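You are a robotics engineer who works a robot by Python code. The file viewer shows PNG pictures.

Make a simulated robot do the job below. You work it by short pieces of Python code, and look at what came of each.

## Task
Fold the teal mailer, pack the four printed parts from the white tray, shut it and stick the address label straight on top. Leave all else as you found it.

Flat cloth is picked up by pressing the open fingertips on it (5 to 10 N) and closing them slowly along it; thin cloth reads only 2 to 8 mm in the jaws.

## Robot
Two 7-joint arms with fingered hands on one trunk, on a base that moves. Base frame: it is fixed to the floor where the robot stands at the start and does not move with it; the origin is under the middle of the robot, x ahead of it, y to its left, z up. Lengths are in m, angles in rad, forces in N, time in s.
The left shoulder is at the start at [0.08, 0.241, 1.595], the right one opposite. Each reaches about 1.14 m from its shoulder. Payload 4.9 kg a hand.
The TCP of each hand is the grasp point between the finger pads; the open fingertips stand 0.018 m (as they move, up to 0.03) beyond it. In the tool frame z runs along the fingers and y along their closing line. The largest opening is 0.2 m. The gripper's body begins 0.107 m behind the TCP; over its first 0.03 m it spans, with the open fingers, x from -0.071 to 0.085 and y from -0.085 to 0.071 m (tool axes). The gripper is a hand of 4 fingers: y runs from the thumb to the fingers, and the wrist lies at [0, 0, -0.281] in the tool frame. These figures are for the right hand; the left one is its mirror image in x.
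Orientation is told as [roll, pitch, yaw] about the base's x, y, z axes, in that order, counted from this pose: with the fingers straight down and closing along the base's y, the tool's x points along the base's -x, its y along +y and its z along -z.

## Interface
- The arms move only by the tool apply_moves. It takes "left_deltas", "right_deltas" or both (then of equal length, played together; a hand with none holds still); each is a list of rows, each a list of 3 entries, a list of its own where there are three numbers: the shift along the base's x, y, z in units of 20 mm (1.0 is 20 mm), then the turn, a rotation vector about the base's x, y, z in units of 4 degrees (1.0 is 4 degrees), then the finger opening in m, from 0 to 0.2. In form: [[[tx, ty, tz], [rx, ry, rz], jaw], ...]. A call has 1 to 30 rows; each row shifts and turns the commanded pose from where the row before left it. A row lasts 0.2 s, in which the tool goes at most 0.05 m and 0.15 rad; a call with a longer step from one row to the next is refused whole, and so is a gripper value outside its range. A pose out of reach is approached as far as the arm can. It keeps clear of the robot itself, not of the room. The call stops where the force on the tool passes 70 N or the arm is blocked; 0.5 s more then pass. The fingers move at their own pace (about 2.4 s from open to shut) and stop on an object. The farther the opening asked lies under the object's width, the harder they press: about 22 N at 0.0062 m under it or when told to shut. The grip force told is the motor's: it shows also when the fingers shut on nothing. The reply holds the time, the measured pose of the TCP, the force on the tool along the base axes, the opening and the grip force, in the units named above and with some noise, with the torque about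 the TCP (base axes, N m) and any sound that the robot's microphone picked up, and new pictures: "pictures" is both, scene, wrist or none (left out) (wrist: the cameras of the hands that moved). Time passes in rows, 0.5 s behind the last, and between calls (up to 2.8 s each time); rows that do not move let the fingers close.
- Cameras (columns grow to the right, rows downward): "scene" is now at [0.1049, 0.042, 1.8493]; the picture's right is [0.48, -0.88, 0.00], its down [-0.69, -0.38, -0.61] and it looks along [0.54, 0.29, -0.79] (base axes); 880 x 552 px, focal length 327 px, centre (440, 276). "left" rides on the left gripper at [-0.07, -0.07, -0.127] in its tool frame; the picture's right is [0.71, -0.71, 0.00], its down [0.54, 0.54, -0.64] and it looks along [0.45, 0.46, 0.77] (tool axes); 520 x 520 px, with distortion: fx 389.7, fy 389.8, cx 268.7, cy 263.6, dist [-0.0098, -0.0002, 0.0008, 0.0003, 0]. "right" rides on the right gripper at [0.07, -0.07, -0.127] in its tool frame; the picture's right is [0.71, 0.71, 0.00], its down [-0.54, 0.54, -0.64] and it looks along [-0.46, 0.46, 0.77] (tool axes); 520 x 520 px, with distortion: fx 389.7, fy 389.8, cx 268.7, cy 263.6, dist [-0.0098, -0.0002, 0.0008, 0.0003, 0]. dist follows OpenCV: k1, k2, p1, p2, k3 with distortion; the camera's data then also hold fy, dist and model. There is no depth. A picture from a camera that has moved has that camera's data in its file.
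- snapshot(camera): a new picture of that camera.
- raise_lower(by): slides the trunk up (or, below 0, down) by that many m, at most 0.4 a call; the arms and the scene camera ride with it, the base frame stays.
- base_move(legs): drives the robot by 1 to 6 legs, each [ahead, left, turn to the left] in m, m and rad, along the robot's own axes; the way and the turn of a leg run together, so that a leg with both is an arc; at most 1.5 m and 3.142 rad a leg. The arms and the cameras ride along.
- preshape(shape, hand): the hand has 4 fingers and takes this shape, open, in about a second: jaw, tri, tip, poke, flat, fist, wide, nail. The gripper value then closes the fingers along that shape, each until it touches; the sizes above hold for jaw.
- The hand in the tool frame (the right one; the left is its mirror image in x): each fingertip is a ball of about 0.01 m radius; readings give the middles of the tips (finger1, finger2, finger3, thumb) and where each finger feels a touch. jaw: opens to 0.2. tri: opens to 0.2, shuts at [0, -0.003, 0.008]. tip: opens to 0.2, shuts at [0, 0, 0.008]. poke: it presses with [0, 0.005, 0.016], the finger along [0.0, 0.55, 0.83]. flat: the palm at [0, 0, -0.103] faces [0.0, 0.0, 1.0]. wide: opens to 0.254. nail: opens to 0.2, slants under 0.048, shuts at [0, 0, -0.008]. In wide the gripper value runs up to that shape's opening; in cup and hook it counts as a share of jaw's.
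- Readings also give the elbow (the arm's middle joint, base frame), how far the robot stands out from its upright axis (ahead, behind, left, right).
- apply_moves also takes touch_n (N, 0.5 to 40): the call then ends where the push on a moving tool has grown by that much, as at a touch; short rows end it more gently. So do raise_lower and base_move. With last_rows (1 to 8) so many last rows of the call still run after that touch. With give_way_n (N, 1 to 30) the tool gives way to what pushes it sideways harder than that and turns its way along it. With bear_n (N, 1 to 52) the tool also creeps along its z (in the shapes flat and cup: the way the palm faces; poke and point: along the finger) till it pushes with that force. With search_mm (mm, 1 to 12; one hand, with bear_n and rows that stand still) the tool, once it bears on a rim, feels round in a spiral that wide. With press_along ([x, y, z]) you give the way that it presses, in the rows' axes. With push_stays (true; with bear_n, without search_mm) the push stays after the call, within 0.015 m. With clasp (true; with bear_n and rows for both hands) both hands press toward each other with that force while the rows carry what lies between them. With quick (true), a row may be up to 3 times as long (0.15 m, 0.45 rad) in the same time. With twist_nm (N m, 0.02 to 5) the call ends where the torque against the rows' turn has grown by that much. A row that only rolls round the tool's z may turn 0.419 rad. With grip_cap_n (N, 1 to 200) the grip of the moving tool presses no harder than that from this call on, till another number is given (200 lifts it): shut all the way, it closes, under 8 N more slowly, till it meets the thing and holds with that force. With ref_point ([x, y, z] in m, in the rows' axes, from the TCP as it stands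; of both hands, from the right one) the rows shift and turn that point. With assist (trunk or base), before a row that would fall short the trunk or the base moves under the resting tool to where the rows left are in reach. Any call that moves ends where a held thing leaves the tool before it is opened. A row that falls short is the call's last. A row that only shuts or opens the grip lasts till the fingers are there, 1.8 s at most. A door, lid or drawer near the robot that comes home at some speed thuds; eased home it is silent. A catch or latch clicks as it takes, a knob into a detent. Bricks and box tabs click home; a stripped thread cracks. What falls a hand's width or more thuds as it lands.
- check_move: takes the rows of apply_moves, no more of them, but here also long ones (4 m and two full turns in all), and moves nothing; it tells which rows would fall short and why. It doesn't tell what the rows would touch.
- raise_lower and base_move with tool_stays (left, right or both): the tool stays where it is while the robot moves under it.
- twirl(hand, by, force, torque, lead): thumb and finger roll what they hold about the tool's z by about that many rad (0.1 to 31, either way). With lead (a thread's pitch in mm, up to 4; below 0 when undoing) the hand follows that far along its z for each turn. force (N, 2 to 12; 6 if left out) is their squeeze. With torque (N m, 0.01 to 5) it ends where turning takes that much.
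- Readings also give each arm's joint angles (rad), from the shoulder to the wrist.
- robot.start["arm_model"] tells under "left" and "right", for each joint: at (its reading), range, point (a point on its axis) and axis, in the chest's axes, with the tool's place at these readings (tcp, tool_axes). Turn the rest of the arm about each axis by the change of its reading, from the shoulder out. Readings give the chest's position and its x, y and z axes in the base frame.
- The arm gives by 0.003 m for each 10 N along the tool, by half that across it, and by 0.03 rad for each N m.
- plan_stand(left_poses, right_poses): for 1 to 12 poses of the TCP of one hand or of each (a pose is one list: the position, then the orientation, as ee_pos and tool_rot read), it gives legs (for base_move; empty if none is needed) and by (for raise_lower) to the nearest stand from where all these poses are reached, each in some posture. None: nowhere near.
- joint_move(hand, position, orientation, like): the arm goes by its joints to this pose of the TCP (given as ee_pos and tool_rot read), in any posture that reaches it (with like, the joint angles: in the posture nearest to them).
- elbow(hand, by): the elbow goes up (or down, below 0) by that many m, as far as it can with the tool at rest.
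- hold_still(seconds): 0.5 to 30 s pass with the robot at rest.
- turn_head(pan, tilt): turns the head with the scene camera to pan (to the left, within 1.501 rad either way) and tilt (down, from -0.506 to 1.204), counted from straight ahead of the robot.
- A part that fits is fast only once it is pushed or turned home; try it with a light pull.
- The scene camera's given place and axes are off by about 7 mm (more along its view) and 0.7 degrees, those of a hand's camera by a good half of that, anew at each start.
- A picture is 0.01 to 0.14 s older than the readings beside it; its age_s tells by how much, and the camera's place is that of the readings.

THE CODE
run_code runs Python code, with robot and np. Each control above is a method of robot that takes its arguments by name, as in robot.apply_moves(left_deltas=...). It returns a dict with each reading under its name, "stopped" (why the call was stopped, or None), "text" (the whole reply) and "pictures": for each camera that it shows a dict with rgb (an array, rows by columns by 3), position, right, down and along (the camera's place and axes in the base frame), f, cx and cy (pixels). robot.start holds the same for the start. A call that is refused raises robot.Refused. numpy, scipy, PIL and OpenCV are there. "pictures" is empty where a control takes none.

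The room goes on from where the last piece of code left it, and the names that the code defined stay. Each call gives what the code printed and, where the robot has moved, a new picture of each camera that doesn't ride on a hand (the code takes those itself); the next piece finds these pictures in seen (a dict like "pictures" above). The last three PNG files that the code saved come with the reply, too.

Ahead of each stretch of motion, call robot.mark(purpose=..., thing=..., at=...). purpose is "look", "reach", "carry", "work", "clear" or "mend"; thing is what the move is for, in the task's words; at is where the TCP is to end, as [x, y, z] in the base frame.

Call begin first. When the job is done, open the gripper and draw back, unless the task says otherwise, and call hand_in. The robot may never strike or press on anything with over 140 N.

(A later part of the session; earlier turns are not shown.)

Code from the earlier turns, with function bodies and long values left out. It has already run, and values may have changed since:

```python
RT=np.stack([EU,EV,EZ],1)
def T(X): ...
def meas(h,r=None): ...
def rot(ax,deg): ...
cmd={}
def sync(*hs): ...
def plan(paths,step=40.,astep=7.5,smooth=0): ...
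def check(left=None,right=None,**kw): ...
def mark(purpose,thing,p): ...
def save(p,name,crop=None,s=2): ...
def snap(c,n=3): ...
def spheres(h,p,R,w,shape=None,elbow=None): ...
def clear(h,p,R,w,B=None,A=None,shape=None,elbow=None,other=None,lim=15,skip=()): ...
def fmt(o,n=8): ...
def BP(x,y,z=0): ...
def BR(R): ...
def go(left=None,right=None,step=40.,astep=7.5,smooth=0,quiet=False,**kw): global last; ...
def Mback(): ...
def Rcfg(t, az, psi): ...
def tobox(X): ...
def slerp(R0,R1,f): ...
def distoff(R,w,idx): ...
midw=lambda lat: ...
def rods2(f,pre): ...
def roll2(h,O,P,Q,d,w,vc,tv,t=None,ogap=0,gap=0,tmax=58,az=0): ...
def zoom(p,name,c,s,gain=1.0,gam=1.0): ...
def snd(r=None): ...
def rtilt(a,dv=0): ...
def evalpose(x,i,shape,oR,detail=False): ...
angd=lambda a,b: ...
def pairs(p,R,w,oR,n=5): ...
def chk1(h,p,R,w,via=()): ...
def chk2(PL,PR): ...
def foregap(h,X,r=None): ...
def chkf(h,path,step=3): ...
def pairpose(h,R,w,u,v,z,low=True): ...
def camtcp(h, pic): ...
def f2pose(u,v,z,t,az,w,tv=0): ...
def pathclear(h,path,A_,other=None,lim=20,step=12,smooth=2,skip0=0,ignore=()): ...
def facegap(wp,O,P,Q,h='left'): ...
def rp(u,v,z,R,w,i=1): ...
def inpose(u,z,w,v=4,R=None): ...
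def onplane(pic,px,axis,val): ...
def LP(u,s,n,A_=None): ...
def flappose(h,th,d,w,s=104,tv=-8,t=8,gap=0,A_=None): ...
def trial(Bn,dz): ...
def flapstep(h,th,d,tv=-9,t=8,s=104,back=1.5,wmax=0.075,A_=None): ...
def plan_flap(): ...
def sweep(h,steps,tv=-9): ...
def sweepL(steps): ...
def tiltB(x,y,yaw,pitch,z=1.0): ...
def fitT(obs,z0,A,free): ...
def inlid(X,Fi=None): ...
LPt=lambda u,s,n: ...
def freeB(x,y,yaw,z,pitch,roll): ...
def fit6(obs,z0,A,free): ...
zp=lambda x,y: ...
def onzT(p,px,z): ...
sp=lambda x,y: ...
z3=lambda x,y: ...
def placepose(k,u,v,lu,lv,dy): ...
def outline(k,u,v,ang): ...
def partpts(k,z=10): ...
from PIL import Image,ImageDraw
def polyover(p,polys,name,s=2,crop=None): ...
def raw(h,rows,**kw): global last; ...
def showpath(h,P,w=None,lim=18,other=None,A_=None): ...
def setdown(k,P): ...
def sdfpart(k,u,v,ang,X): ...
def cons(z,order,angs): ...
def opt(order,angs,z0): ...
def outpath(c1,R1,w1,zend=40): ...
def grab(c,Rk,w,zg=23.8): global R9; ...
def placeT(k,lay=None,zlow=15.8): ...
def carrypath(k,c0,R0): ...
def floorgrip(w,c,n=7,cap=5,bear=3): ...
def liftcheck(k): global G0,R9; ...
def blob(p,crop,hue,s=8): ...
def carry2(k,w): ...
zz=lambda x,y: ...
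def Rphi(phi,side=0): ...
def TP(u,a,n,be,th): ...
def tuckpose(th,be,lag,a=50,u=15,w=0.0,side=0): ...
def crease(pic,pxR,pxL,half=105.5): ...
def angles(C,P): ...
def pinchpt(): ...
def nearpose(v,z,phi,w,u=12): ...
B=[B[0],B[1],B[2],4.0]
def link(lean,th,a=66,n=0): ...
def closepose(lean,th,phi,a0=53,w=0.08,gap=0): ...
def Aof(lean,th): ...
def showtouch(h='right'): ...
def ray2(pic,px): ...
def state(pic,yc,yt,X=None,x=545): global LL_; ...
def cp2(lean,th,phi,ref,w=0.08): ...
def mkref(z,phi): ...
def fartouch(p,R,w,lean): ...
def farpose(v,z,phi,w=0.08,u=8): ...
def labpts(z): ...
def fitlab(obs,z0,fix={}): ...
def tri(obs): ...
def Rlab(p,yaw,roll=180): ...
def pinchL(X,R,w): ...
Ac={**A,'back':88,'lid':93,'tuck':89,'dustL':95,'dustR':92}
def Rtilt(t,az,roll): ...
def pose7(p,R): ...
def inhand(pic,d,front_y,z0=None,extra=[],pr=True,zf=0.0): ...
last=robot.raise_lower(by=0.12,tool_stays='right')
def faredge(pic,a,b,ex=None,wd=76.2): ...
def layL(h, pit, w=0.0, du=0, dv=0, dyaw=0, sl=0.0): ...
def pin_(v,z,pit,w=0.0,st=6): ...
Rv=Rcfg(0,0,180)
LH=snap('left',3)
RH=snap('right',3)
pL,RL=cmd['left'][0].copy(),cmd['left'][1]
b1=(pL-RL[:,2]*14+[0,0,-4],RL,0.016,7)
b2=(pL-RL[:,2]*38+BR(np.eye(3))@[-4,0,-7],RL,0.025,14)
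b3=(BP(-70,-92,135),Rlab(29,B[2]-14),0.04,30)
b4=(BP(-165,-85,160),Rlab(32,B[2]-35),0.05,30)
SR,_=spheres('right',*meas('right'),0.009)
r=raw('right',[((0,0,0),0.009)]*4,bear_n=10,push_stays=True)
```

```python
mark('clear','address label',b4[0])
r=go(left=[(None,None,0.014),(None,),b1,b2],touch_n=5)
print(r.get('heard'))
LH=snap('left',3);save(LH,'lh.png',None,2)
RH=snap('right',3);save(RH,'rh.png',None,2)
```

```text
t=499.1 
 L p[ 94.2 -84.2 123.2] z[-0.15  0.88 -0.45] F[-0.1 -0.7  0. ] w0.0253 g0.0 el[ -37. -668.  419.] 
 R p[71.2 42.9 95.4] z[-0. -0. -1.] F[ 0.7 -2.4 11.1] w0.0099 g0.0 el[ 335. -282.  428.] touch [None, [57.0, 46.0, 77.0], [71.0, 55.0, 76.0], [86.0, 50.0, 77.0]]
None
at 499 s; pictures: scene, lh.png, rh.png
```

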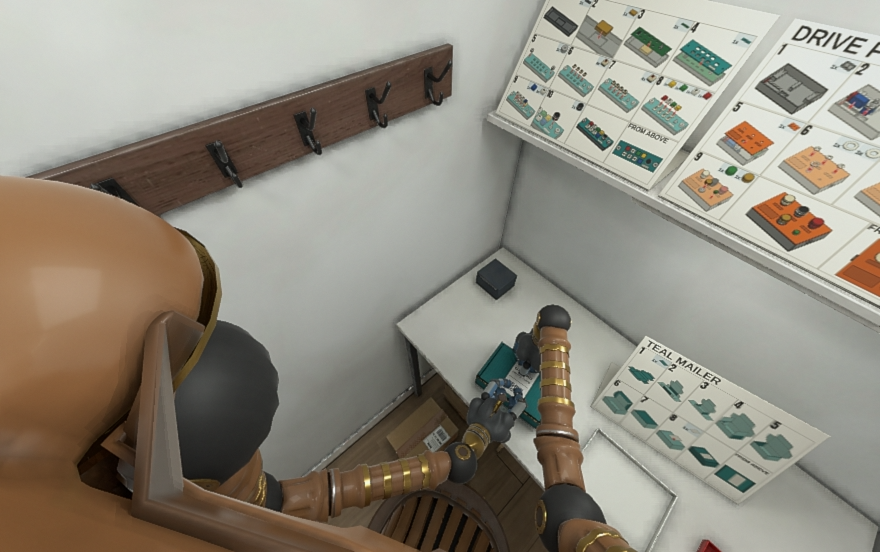

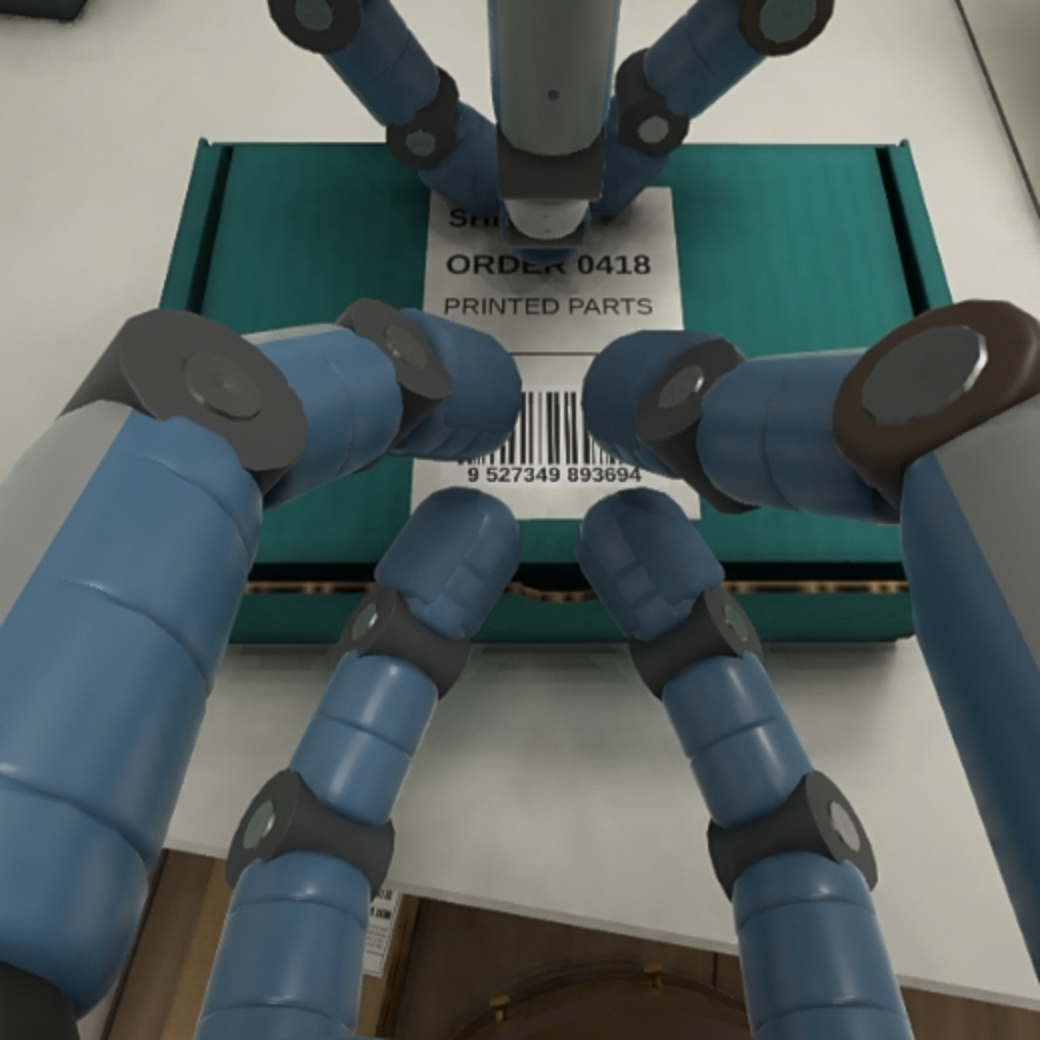

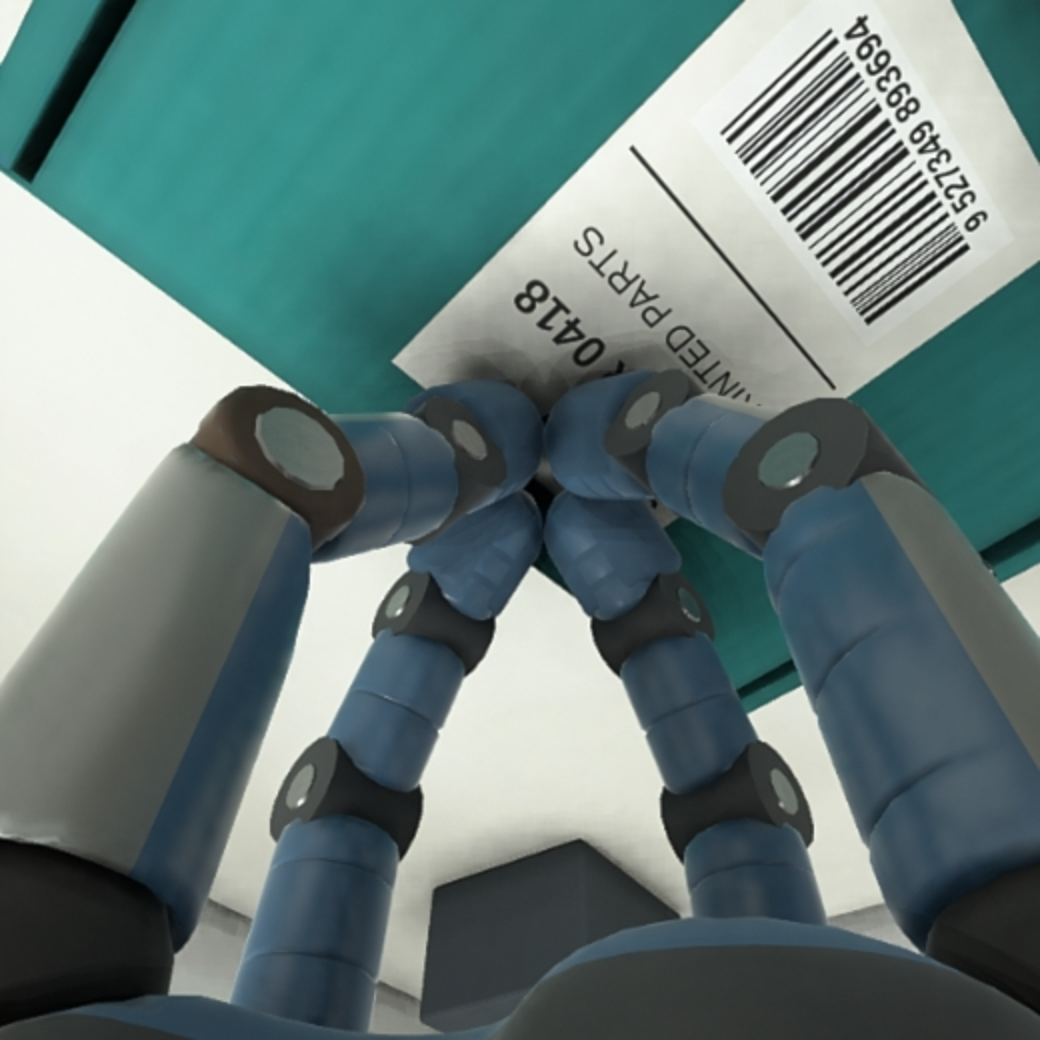

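```python
for k,px,z in (('labBR',(671,187),75.8),('labFL',(411,518),72.3),('labFR',(700,519),72.3),('labL',(430,190),75.8),('lidBL',(235,148),75.8),('lidBR',(876,148),75.8),('front l',(280,562),71.8),('front r',(880,563),71.8)):
    print(k,tobox(onzT(LH,np.array(px)/2,z)).round(1))
sync('right');cmd['right'][2]=0.009
Rs=Rcfg(3.2,-90,180)
pathL=[b3,b4,(None,)];pathR=[(BP(0,44,107),Rv,0.009),(BP(0,2,106),Rs,0.009),(BP(0,-4,99),Rs,0.009,7)]
seq=plan({'left':pathL,'right':pathR},30,6,1);m=99
for a,b in zip(seq['left'],seq['right']):
    SL,_=spheres('left',*a);d=clear('right',*b,None,None,None,None,SL,lim=200);m=min(m,min(v for k,v in d.items() if 'hand' in k))
print('hand-hand',round(m));SL,_=spheres('left',*b4[:3]);print(fmt(clear('right',BP(0,-4,93),Rs,0.08,None,None,None,None,SL,lim=60)))
check(left=pathL,right=pathR,step=30,astep=6,smooth=1)
mark('work','address label',BP(0,-4,93))
r=go(left=pathL,right=pathR,step=30,astep=6,smooth=1)
if not r['stopped']:
    r=go(right=[(BP(0,-4,85),Rs,0.009,2.5)],touch_n=8)
    showtouch('right');print(r.get('heard'))
```

```text
labBR [38.4 52.6 75.8]
labFL [-36.8 -60.5  72.3]
labFR [ 38.4 -60.8  72.3]
labL [-37.6  51.3  75.8]
lidBL [-102.    70.    75.8]
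lidBR [106.4  70.1  75.8]
front l [-69.4 -72.5  71.8]
front r [ 83.3 -72.9  71.8]
hand-hand 37
palm-hand:60
9 rows: every row is in reach
left fingertips at the last pose, as now bent (base frame): [[0.577, 0.474, 1.02], [0.561, 0.476, 0.994], [0.556, 0.445, 0.994], [0.572, 0.443, 1.02]]
right fingertips at the last pose, as now bent (base frame): [[0.694, 0.34, 0.936], [0.7, 0.359, 0.937], [0.719, 0.352, 0.938], [0.712, 0.333, 0.937]]
t=501.4 
 L p[ -65.9 -117.5  162. ] z[ 0.37  0.77 -0.53] F[0.6 0.  0. ] w0.0508 g0.1 el[-306. -644.  555.] 
 R p[85.2 -9.1 94.5] z[-0.    0.05 -1.  ] F[-0.5 -0.5  0. ] w0.0093 g0.1 el[ 385. -314.  406.] 
  ! right off cmd by [ 2.1 -1.  -4.5] deg 0.4
t=502.6 stopped in row 4 (right hand): the force on the tool changed by as much as 
 L p[ -66.1 -117.2  161.9] z[ 0.37  0.77 -0.53] F[ 0.3 -0.2  0.2] w0.0508 g0.1 el[-306. -644.  555.] 
 R p[84.  -8.4 94.1] z[-0.    0.05 -1.  ] F[-0.5  1.4  2.2] w0.0094 g0.0 el[ 387. -319.  408.] touch [None, [72.0, -16.0, 74.0], None, [101.0, -10.0, 74.0]]
tips [[1.5, -17.7, 85.4], [-12.4, -3.9, 85.8], [1.4, 11.5, 86.2], [14.9, -3.7, 85.8]] touch [None, [-12.0, -10.0, 74.4], None, [17.4, -9.5, 74.3]]
None
at 503 s; pictures: scene
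```

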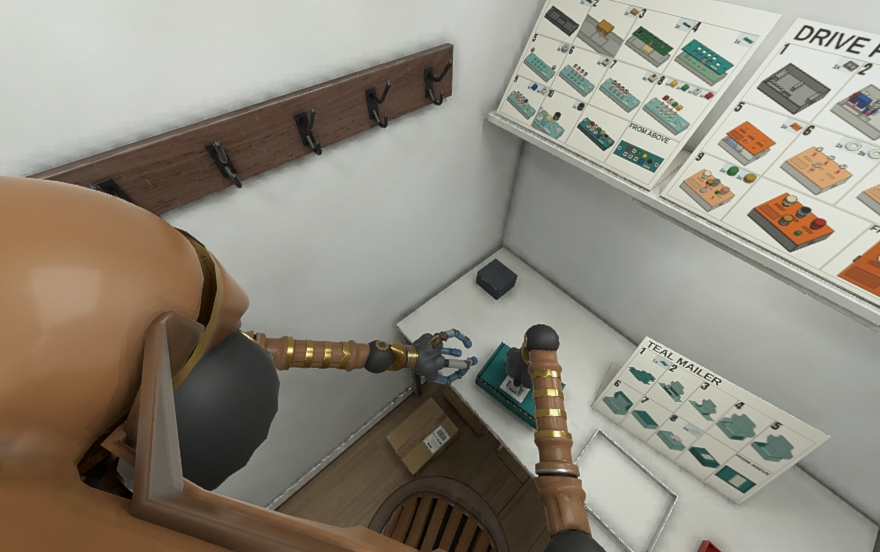

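```python
def rep():
    showtouch('right');F=np.array(last.get('right_mean force',last['right_ft_force']))@RT;M=np.array(last['right_moment'])@RT
    Mb=rot([0,0,1],-B[2])@M;print('F',(rot([0,0,1],-B[2])@F).round(1),'M',Mb.round(2),last.get('heard'))
r=raw('right',[((0,0,0),0.009)]*4+[((0,0,0),w) for w in (0.016,0.024,0.032,0.04,0.04,0.04)],bear_n=14,push_stays=True);rep()
RH=snap('right',3);save(RH,'rh.png',None,2)
LH=snap('left',3);save(LH,'lh.png',None,2)
```

```text
stopped: None {}
t=505.5 
 L p[ -66.3 -117.3  162. ] z[ 0.36  0.77 -0.53] F[-0.  0.  0.] w0.0508 g0.1 el[-306. -645.  554.] 
 R p[83.4 -8.1 87.3] z[-0.01  0.06 -1.  ] F[ 0.4 -0.4 11. ] w0.0387 g0.1 el[ 382. -318.  408.] touch [[85.0, -21.0, 72.0], [69.0, -16.0, 73.0], None, [104.0, -10.0, 73.0]]
tips [[0.5, -21.6, 84.0], [-18.2, -3.9, 84.5], [0.1, 15.4, 85.1], [19.6, -3.8, 84.5]] touch [[-0.9, -17.0, 72.4], [-15.2, -8.9, 73.1], None, [20.1, -9.4, 73.3]]
F [ 0.3 -0.5 11. ] M [-0.01 -0.07 -0.02] None
at 506 s; pictures: scene, rh.png, lh.png
```

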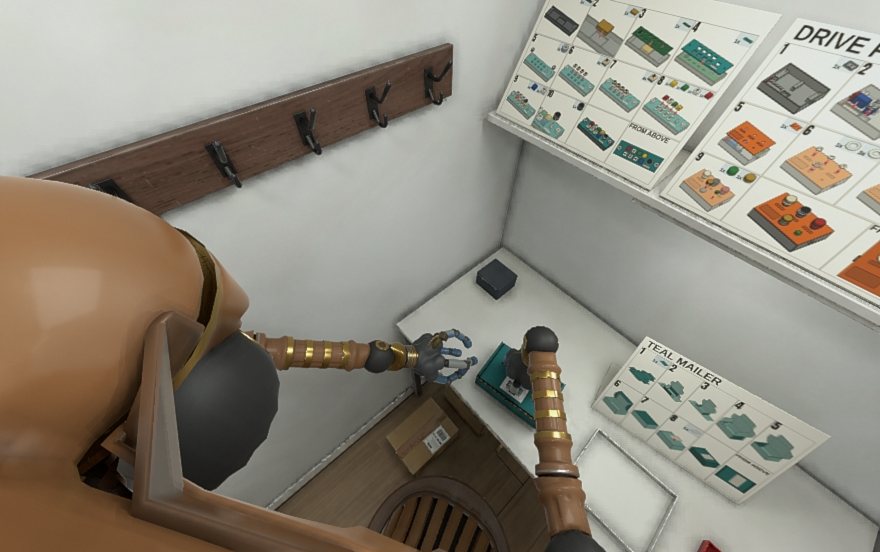

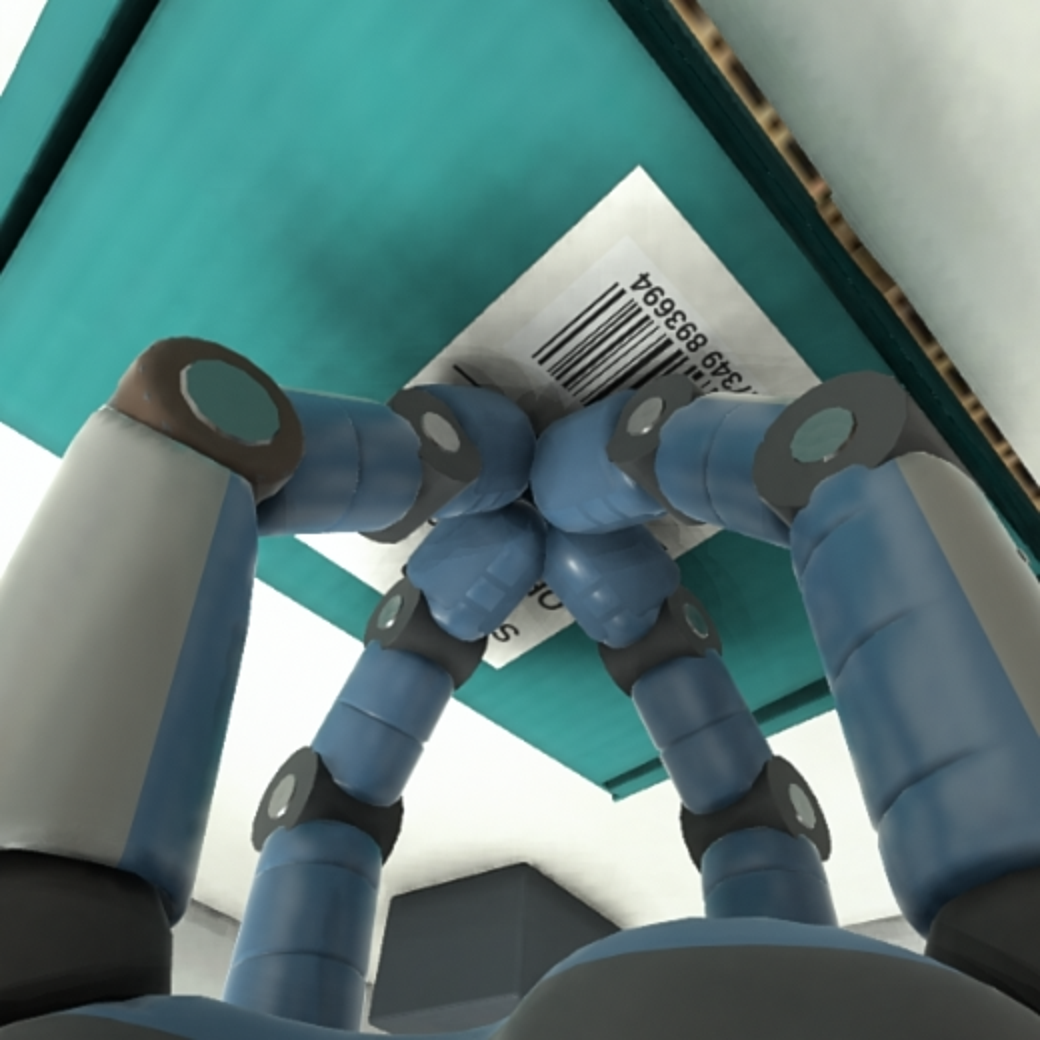

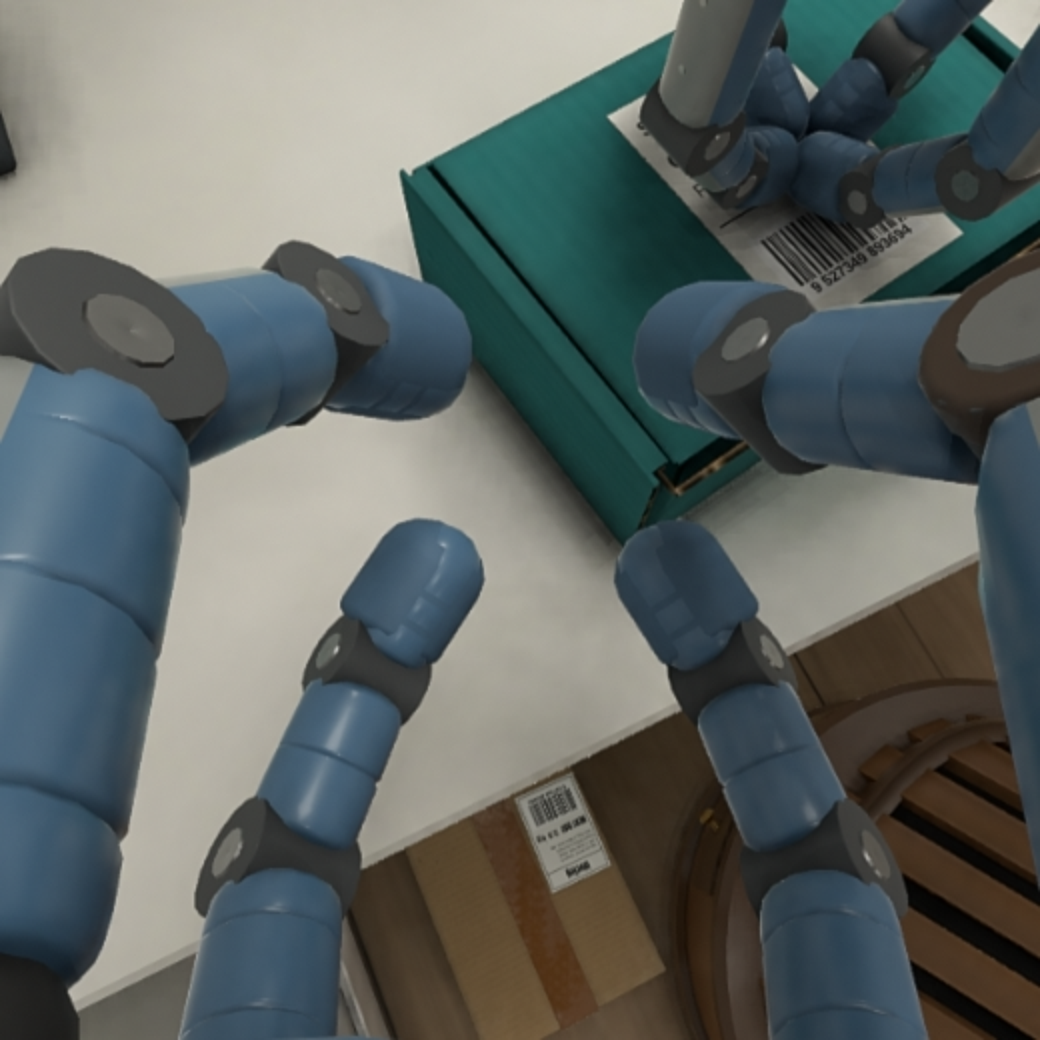

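```python
def hop(v,zland,w,extra,R=None):
    # lift off, shift along the label and come down to just over it; extra = how much deeper the true command lies
    p,R0=meas('right');sync('right');cmd['right'][0]=p+[0,0,-extra];cmd['right'][2]=w;q=tobox(p);R=R0 if R is None else R
    r=go(right=[(BP(q[0],q[1],104),R0,w,11),(BP(0.5,v,104),R,w,20),(BP(0.5,v,zland),R,w,8)],smooth=0);sync('right');cmd['right'][2]=w;return r
mark('work','address label',BP(0.5,12,93))
hop(12,97,0.024,3.5);showtouch('right')
r=raw('right',[((0,0,0),0.024)]*5,bear_n=12);rep()
```

```text
t=506.8 
 L p[ -65.8 -117.5  162.2] z[ 0.36  0.77 -0.53] F[-0.3  0.6 -0.3] w0.0508 g0.0 el[-304. -643.  553.] 
 R p[ 81.4   6.9 100.7] z[-0.01  0.06 -1.  ] F[ 1.1  0.3 -0.1] w0.0256 g0.0 el[ 375. -313.  407.] 
  ! right off cmd by [ 0.6 -0.8  3.7] deg 0.2
tips [[-0.2, -6.6, 93.7], [-17.5, 10.9, 94.0], [1.1, 29.6, 95.6], [19.9, 11.5, 94.1]] touch []
stopped: None {}
t=508.3 
 L p[ -65.9 -117.9  162. ] z[ 0.37  0.77 -0.53] F[-0.   0.3 -0. ] w0.0508 g0.0 el[-305. -644.  552.] 
 R p[81.9  8.8 93.1] z[-0.    0.05 -1.  ] F[ 1.4 -1.5  8.3] w0.0250 g0.0 el[ 373. -308.  414.] touch [[84.0, -9.0, 73.0], [63.0, -0.0, 73.0], None, [106.0, 9.0, 74.0]]
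tips [[2.8, -7.3, 83.6], [-18.7, 13.4, 84.5], [2.5, 34.1, 86.4], [23.4, 12.8, 85.3]] touch [[0.2, -5.4, 72.9], [-18.0, 7.2, 73.4], None, [25.5, 9.3, 73.8]]
F [ 1.1 -1.7  8.3] M [-0.16 -0.03 -0.01] None
at 508 s; pictures: scene
```

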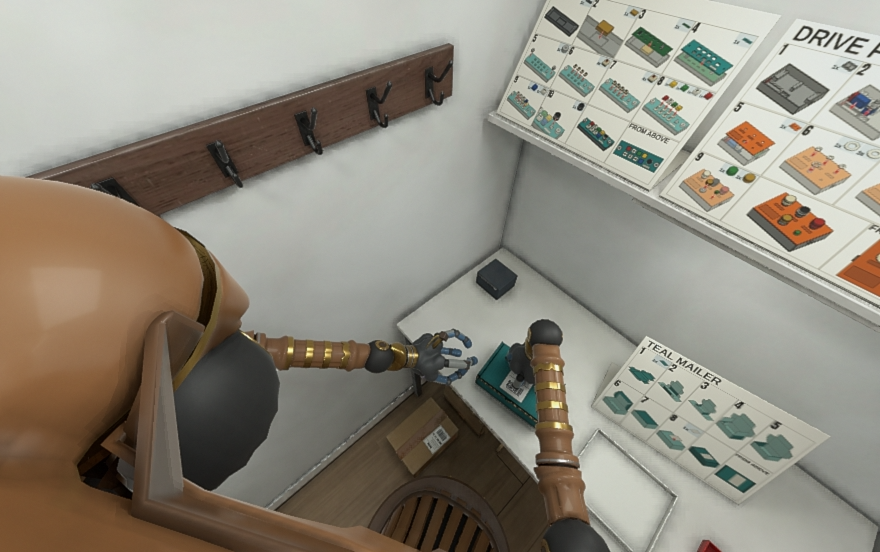

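```python
mark('work','address label',BP(0.5,-32,91))
hop(-32,95,0.024,1.0);showtouch('right')
r=raw('right',[((0,0,0),0.024)]*6,bear_n=12);rep()
```

```text
t=510.2 
 L p[ -66.  -117.6  162. ] z[ 0.36  0.77 -0.53] F[-0.2 -0.2  0.2] w0.0508 g0.1 el[-303. -646.  552.] 
 R p[ 88.6 -37.2  92.5] z[-0.    0.05 -1.  ] F[-1.2  0.1  1.1] w0.0249 g0.1 el[ 403. -326.  404.] touch [[91.0, -56.0, 73.0], None, None, None]
tips [[0.9, -55.4, 83.2], [-21.9, -33.6, 83.9], [1.0, -12.3, 85.8], [21.8, -33.7, 84.7]] touch [[-0.8, -52.0, 72.8], None, None, None]
stopped: None {}
t=511.9 
 L p[ -65.9 -117.8  161.9] z[ 0.37  0.77 -0.53] F[-0.1 -0.1 -0.1] w0.0508 g0.1 el[-305. -644.  553.] 
 R p[ 87.4 -37.3  92.2] z[-0.01  0.05 -1.  ] F[ 0.7 -2.2 10.6] w0.0226 g0.0 el[ 401. -329.  404.] touch [[88.0, -55.0, 72.0], [69.0, -45.0, 73.0], None, [110.0, -37.0, 74.0]]
tips [[-0.7, -54.2, 82.3], [-22.1, -32.3, 84.2], [-0.3, -12.2, 85.5], [19.8, -33.2, 83.9]] touch [[-3.9, -51.2, 72.2], [-20.7, -38.1, 72.7], None, [21.1, -36.7, 73.6]]
F [ 0.3 -2.3 10.6] M [-0.1  -0.06  0.  ] None
at 512 s; pictures: scene
```

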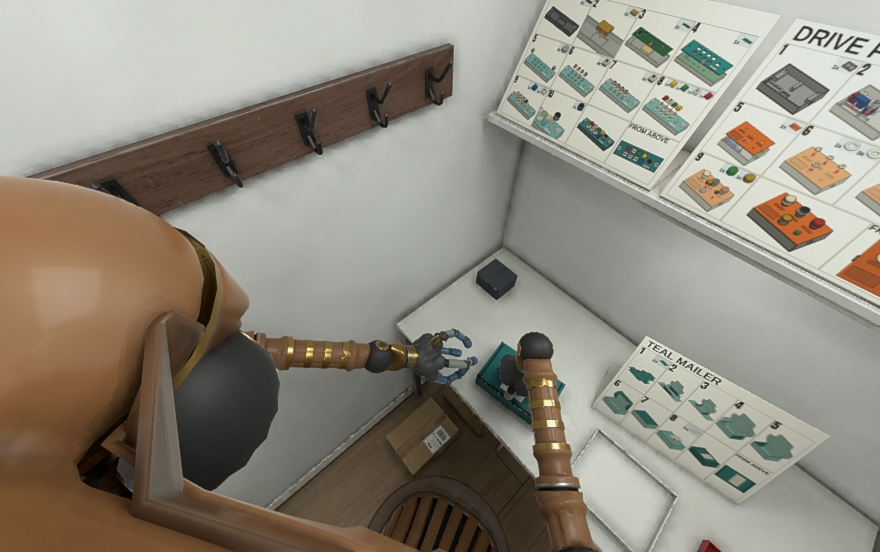

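```python
mark('work','address label',BP(0.5,33,94))
p,R0=meas('right');sync('right');q=tobox(p);Rz=Rcfg(2.0,-90,180)
r=go(right=[(BP(q[0],q[1]+3,105),R0,0.024,13),(BP(0.5,30,106),Rz,0.024,24),(BP(0.5,32,99),Rz,0.024,8)]);sync('right')
r=raw('right',[((0,0,0),0.024)]*6,bear_n=12);rep()
```

```text
t=513.6 
 L p[ -65.9 -118.   162.2] z[ 0.36  0.77 -0.53] F[-1.1 -0.6  0.2] w0.0508 g0.1 el[-305. -642.  552.] 
 R p[77.9 27.4 95.6] z[-0.01  0.04 -1.  ] F[0.1 0.1 0.7] w0.0235 g0.1 el[ 354. -293.  415.] touch [[84.0, 9.0, 75.0], None, None, None]
stopped: None {}
t=515.3 
 L p[ -66.  -117.9  162. ] z[ 0.36  0.77 -0.53] F[ 0.2  0.  -0.1] w0.0508 g0.1 el[-304. -641.  553.] 
 R p[77.3 28.4 94.9] z[-0.01  0.04 -1.  ] F[ 1.7 -1.3 11. ] w0.0241 g0.1 el[ 356. -291.  417.] touch [[81.0, 9.0, 75.0], [59.0, 22.0, 75.0], None, [101.0, 31.0, 76.0]]
tips [[0.2, 10.4, 86.0], [-20.4, 32.7, 87.3], [1.5, 54.2, 87.9], [21.3, 33.3, 86.5]] touch [[0.8, 13.7, 75.4], [-18.6, 30.5, 75.3], None, [24.5, 31.1, 75.7]]
F [ 1.4 -1.5 11. ] M [-0.12 -0.1  -0.01] None
at 515 s; pictures: scene
```

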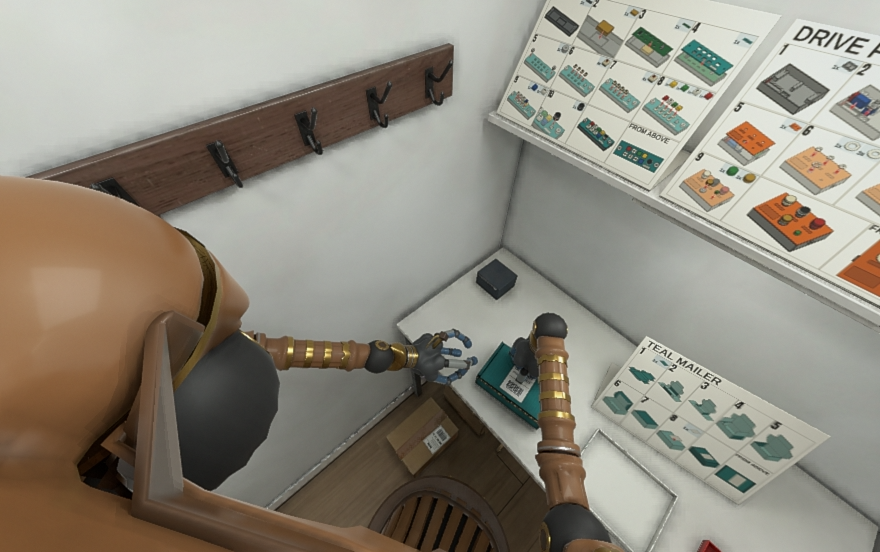

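```python
S=snap('scene',3)
def onU(pic,px,u):
    a=onzT(pic,px,0.0);c=T(pic['position'])*1000;d=a-c
    # ray may point upward: use two planes to get the direction
    b=onzT(pic,px,-500.0);d=b-a;return c+d*((u-c[0])/d[0])
for k,px in (('board tl',(35,175)),('board br',(452,93)),('board tr',(452,44)),('board bl',(160,213)),('hook1 low',(433,104)),('hook2 low',(382,128)),('hook3 low',(316,155)),('hook4 low',(238,187)),('hook5',(112,186))):
    print(k,onU(S,np.array(px,float),-385 if 'board' in k else -355).round())
print(last['left_joint angles'],robot.start['arm_model']['left']['range'])
print(last['chest position'],last['trunk travel left (down, up)'])
```

```text
board tl [-385. -590.  848.]
board br [-385.   97.  751.]
board tr [-385.   92.  848.]
board bl [-385. -515.  745.]
hook1 low [-355.   15.  762.]
hook2 low [-355. -117.  755.]
hook3 low [-355. -261.  755.]
hook4 low [-355. -401.  754.]
hook5 [-355. -533.  821.]
[-1.548, -0.937, 0.602, 1.801, 2.496, 0.047, 0.45] [[-1.8675, 1.8675], [-1.15192, 2.16421], [-2.56563, 2.56563], [0.03491, 2.56563], [-2.86234, 2.86234], [-2.00713, 2.00713], [-3.00197, 3.00197]]
[0.2581, 0.0272, 1.6954] [-0.713, 0.127]
at 515 s; pictures: none, as the robot has not moved
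```

```python
sync();cmd['right'][2]=0.024
d=clear('left',*meas('left'),0.05,B,Ac,lim=90);print('left now',sorted([(round(v),k) for k,v in d.items()])[:4])
pR,RR=meas('right');qR=tobox(pR)
Rend=Rcfg(18,-40,165)
pathR=[(BP(qR[0]+2,qR[1],128),RR,0.035,18),(BP(70,0,200),slerp(RR,Rend,0.5),0.07),(BP(200,-60,260),Rend,0.10)]
pL,RL=meas('left')
Lend=(np.array([-140,-85,205.]),Rlab(32,2),0.09)
pathL=[(pL+[-8,0,8],slerp(RL,Lend[1],0.15),0.055),(pL*0.55+Lend[0]*0.45,slerp(RL,Lend[1],0.55),0.07),Lend]
print(fmt(pathclear('left',pathL,Ac,lim=50)),'|',fmt(pathclear('right',pathR,Ac,lim=40,skip0=4)))
for h,q in (('left',Lend),('right',pathR[-1])):
    d=clear(h,*q[:3],B,Ac,lim=200);print(h,sorted([(round(v),k) for k,v in d.items()])[:4],'wrist',(q[0]-q[1][:,2]*281).round())
check(left=pathL,right=pathR,step=35,astep=6,smooth=2)
```

```text
left now [(63, 'f3t-outL'), (64, 'f3t-front'), (65, 'f3t-feL'), (65, 'f3t-topL')]
 | 
left [(106, 'f3m-outL'), (106, 'f3m-topL'), (107, 'f3d-outL'), (108, 'f3d-topL')] wrist [-132. -323.  354.]
right [(171, 'f3m-card'), (172, 'f3d-card'), (172, 'f3t-card'), (173, 'f1t-outR')] wrist [365. -70. 527.]
10 rows: every row is in reach
left fingertips at the last pose, as now bent (base frame): [[0.581, 0.571, 1.072], [0.557, 0.562, 1.031], [0.571, 0.516, 1.03], [0.596, 0.524, 1.072]]
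right fingertips at the last pose, as now bent (base frame): [[0.723, 0.141, 1.095], [0.74, 0.165, 1.104], [0.765, 0.149, 1.101], [0.749, 0.126, 1.092]]
at 515 s; pictures: scene
```

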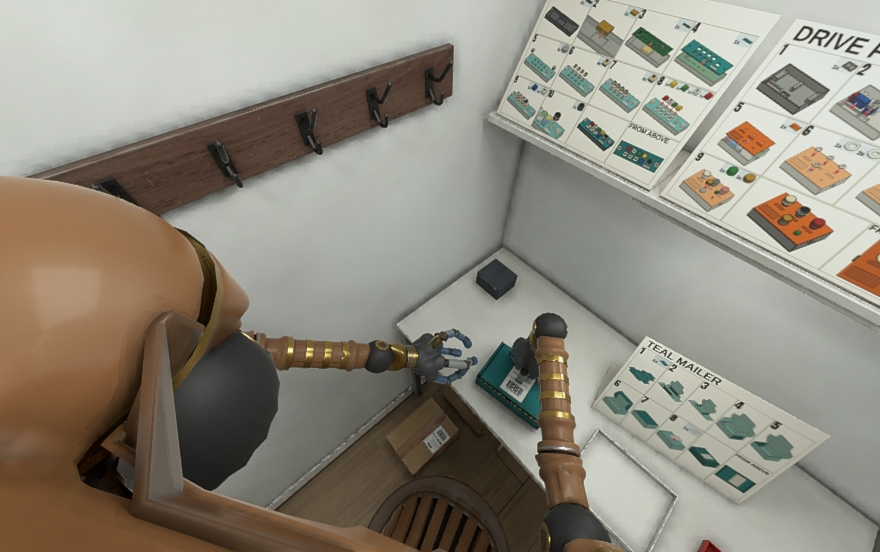

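```python
mark('clear','address label',pathR[-1][0])
r=go(right=pathR,step=35,astep=6,smooth=2);print(r.get('heard'))
LH=snap('left',4);save(LH,'lh.png',None,2)
RH=snap('right',4);save(RH,'rh.png',None,2)
S=snap('scene',6);zoom(S,'sl.png',(460,330,580,440),9)
```

```text
t=517.8 
 L p[ -65.1 -119.1  162. ] z[ 0.37  0.77 -0.53] F[ 0.7 -0.2 -0.6] w0.0508 g0.0 el[-307. -645.  553.] 
 R p[289.8 -28.  256.6] z[-0.27  0.15 -0.95] F[ 1.3  0.6 -0.4] w0.1002 g0.0 el[ 570. -417.  411.] 
None
at 518 s; pictures: scene, lh.png, rh.png, sl.png
```

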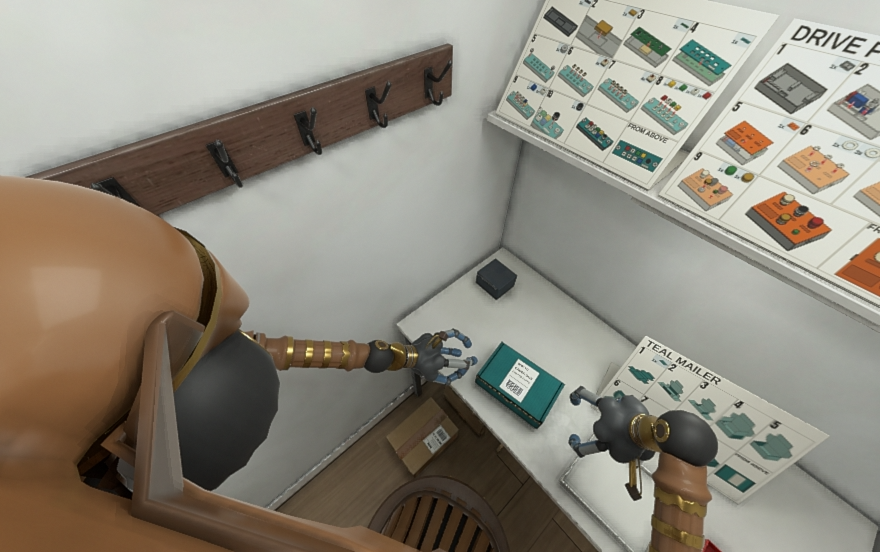

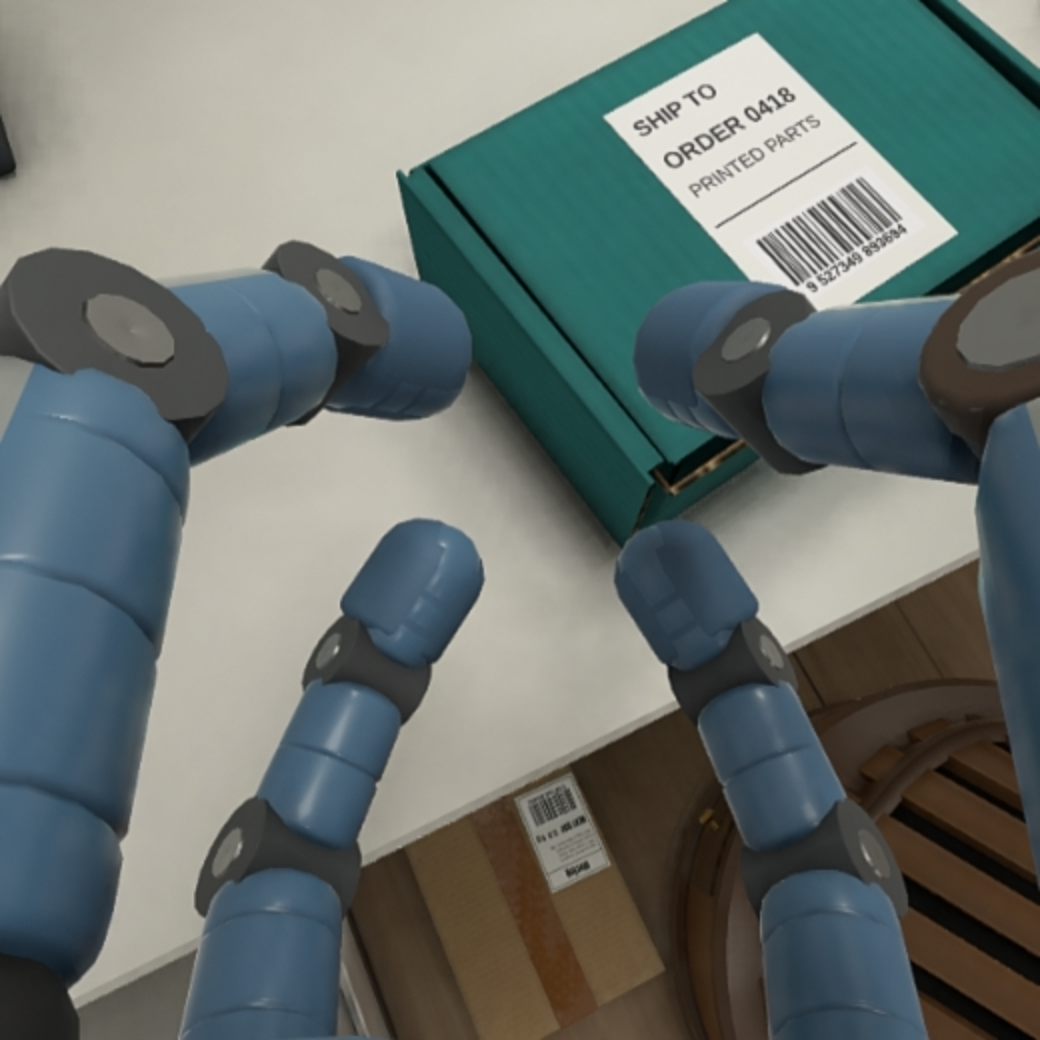

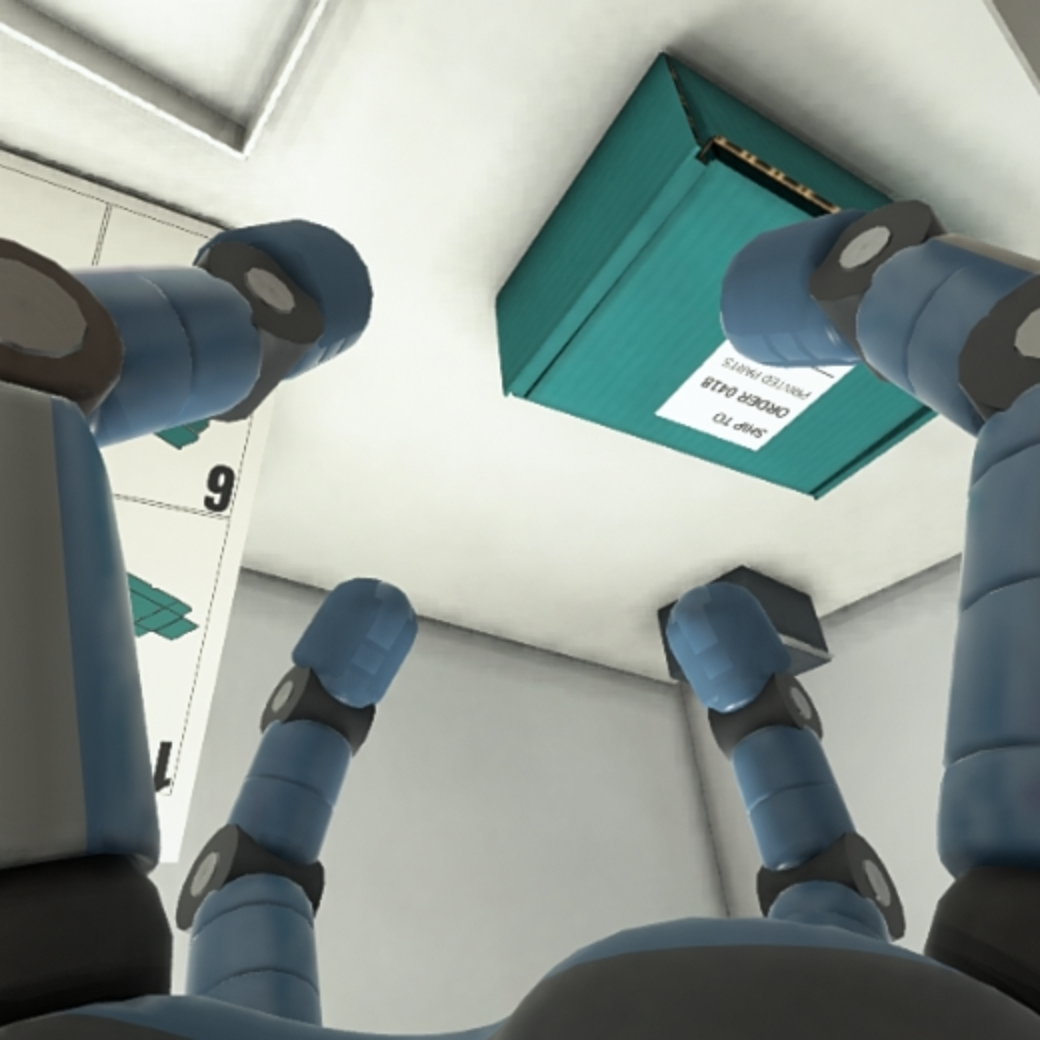

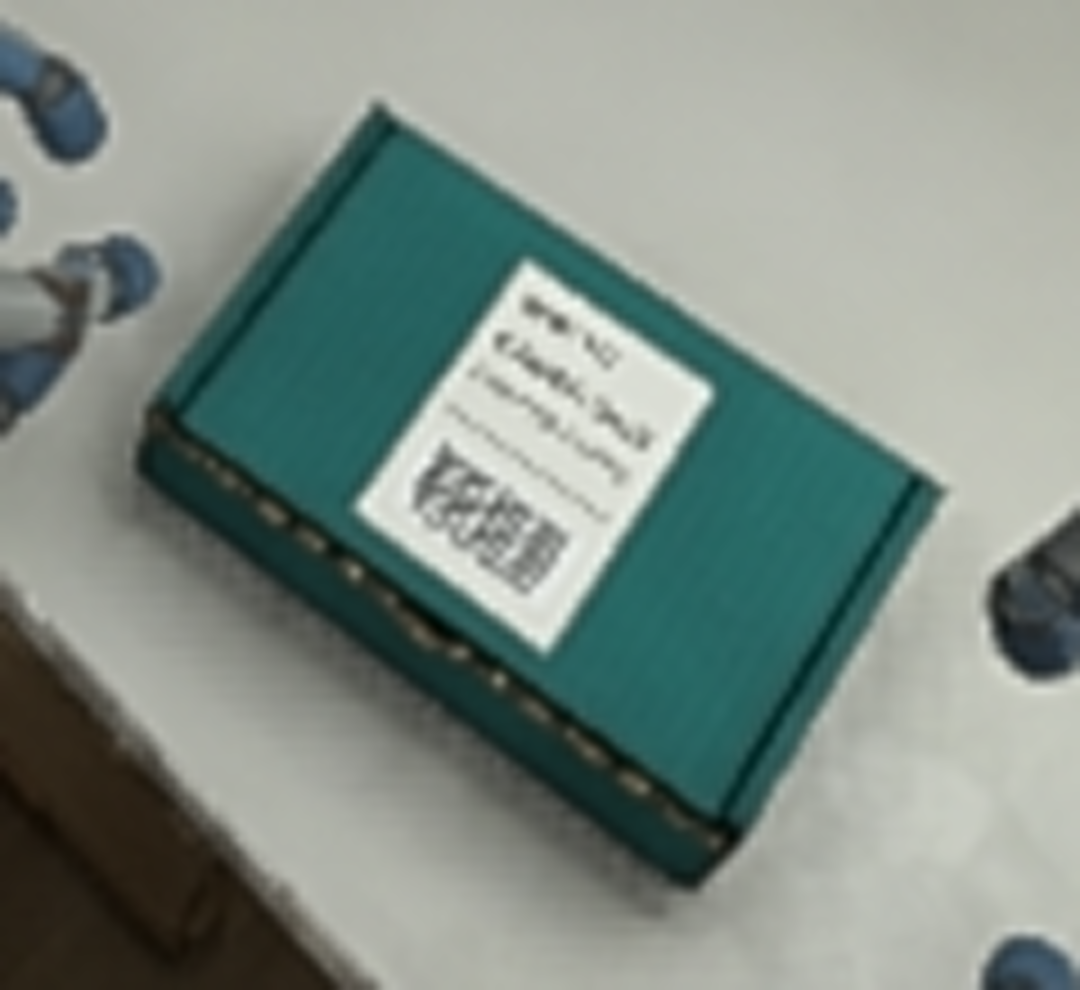

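```python
org=np.array([460,330.]);Q={}
for k,px,z in (('BL',(527,257),75.8),('BR',(717,390),75.8),('FR',(545,656),72.5),('FL',(352,510),72.5),('lBL',(398,125),76),('lBR',(912,483),76),('lFR',(718,818),72),('lFL',(185,422),72)):
    Q[k]=tobox(onzT(S,org+np.array(px)/9,z))
def yaw4(a,b,c,d):
    u=(b-a)+(c-d);v=(a-d)+(b-c);return np.degrees(np.arctan2(u[1],u[0])),np.degrees(np.arctan2(-v[0],v[1]))
print('label centre',np.mean([Q[k] for k in('BL','BR','FR','FL')],0).round(1),'yaw',np.round(yaw4(Q['BL'],Q['BR'],Q['FR'],Q['FL']),1))
print('lid centre',np.mean([Q[k] for k in('lBL','lBR','lFR','lFL')],0).round(1),'yaw',np.round(yaw4(Q['lBL'],Q['lBR'],Q['lFR'],Q['lFL']),1))
sync();cmd['left'][2]=0.05;cmd['right'][2]=0.10
Lend=(np.array([-160,-62,175.]),Rlab(24,6),0.10)
pL,RL=meas('left')
print('wrist',(Lend[0]-Lend[1][:,2]*281).round(),fmt(pathclear('left',[Lend],Ac,lim=55)))
d=clear('left',*Lend,B,Ac,lim=200);print(sorted([(round(v),k) for k,v in d.items()])[:3])
check(left=[Lend],step=20,astep=6)
```

```text
label centre [-0.9 -4.  74.1] yaw [-0.8 -0.2]
lid centre [ 2. -2. 74.] yaw [-0.4  0.4]
wrist [-133. -317.  289.] f3t-outL:55
[(88, 'f3m-outL'), (88, 'f3m-topL'), (91, 'f3d-outL')]
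6 rows: every row is in reach
left fingertips at the last pose, as now bent (base frame): [[0.594, 0.597, 1.045], [0.576, 0.589, 1.001], [0.594, 0.544, 1.0], [0.613, 0.551, 1.045]]
at 518 s; pictures: scene
```

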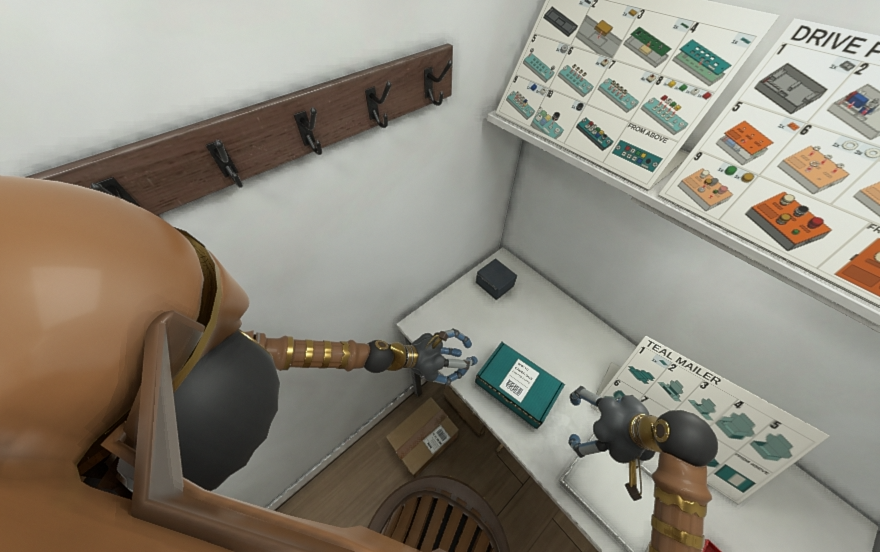

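```python
mark('clear','teal mailer',Lend[0])
r=go(left=[Lend],step=20,astep=6);print(r.get('heard'))
SF=snap('scene',6);zoom(SF,'sl.png',(380,220,880,552),3)
try:
    s0=robot.start['pictures']['scene'];Image.fromarray(s0['rgb']).resize((1760,1104),Image.BICUBIC).save('s0.png')
except Exception as e: print(e)
```

```text
t=519.9 
 L p[-163.4  -60.5  175.6] z[-0.09  0.91 -0.4 ] F[ 0.2  0.1 -0.7] w0.0993 g0.0 el[-158. -695.  462.] 
 R p[289.5 -29.9 255.8] z[-0.27  0.15 -0.95] F[-0.4 -0.5  0.2] w0.1002 g0.1 el[ 574. -417.  410.] 
  ! left off cmd by [-3.4  1.5  0.6] deg 0.2
None
at 520 s; pictures: scene, sl.png, s0.png
```

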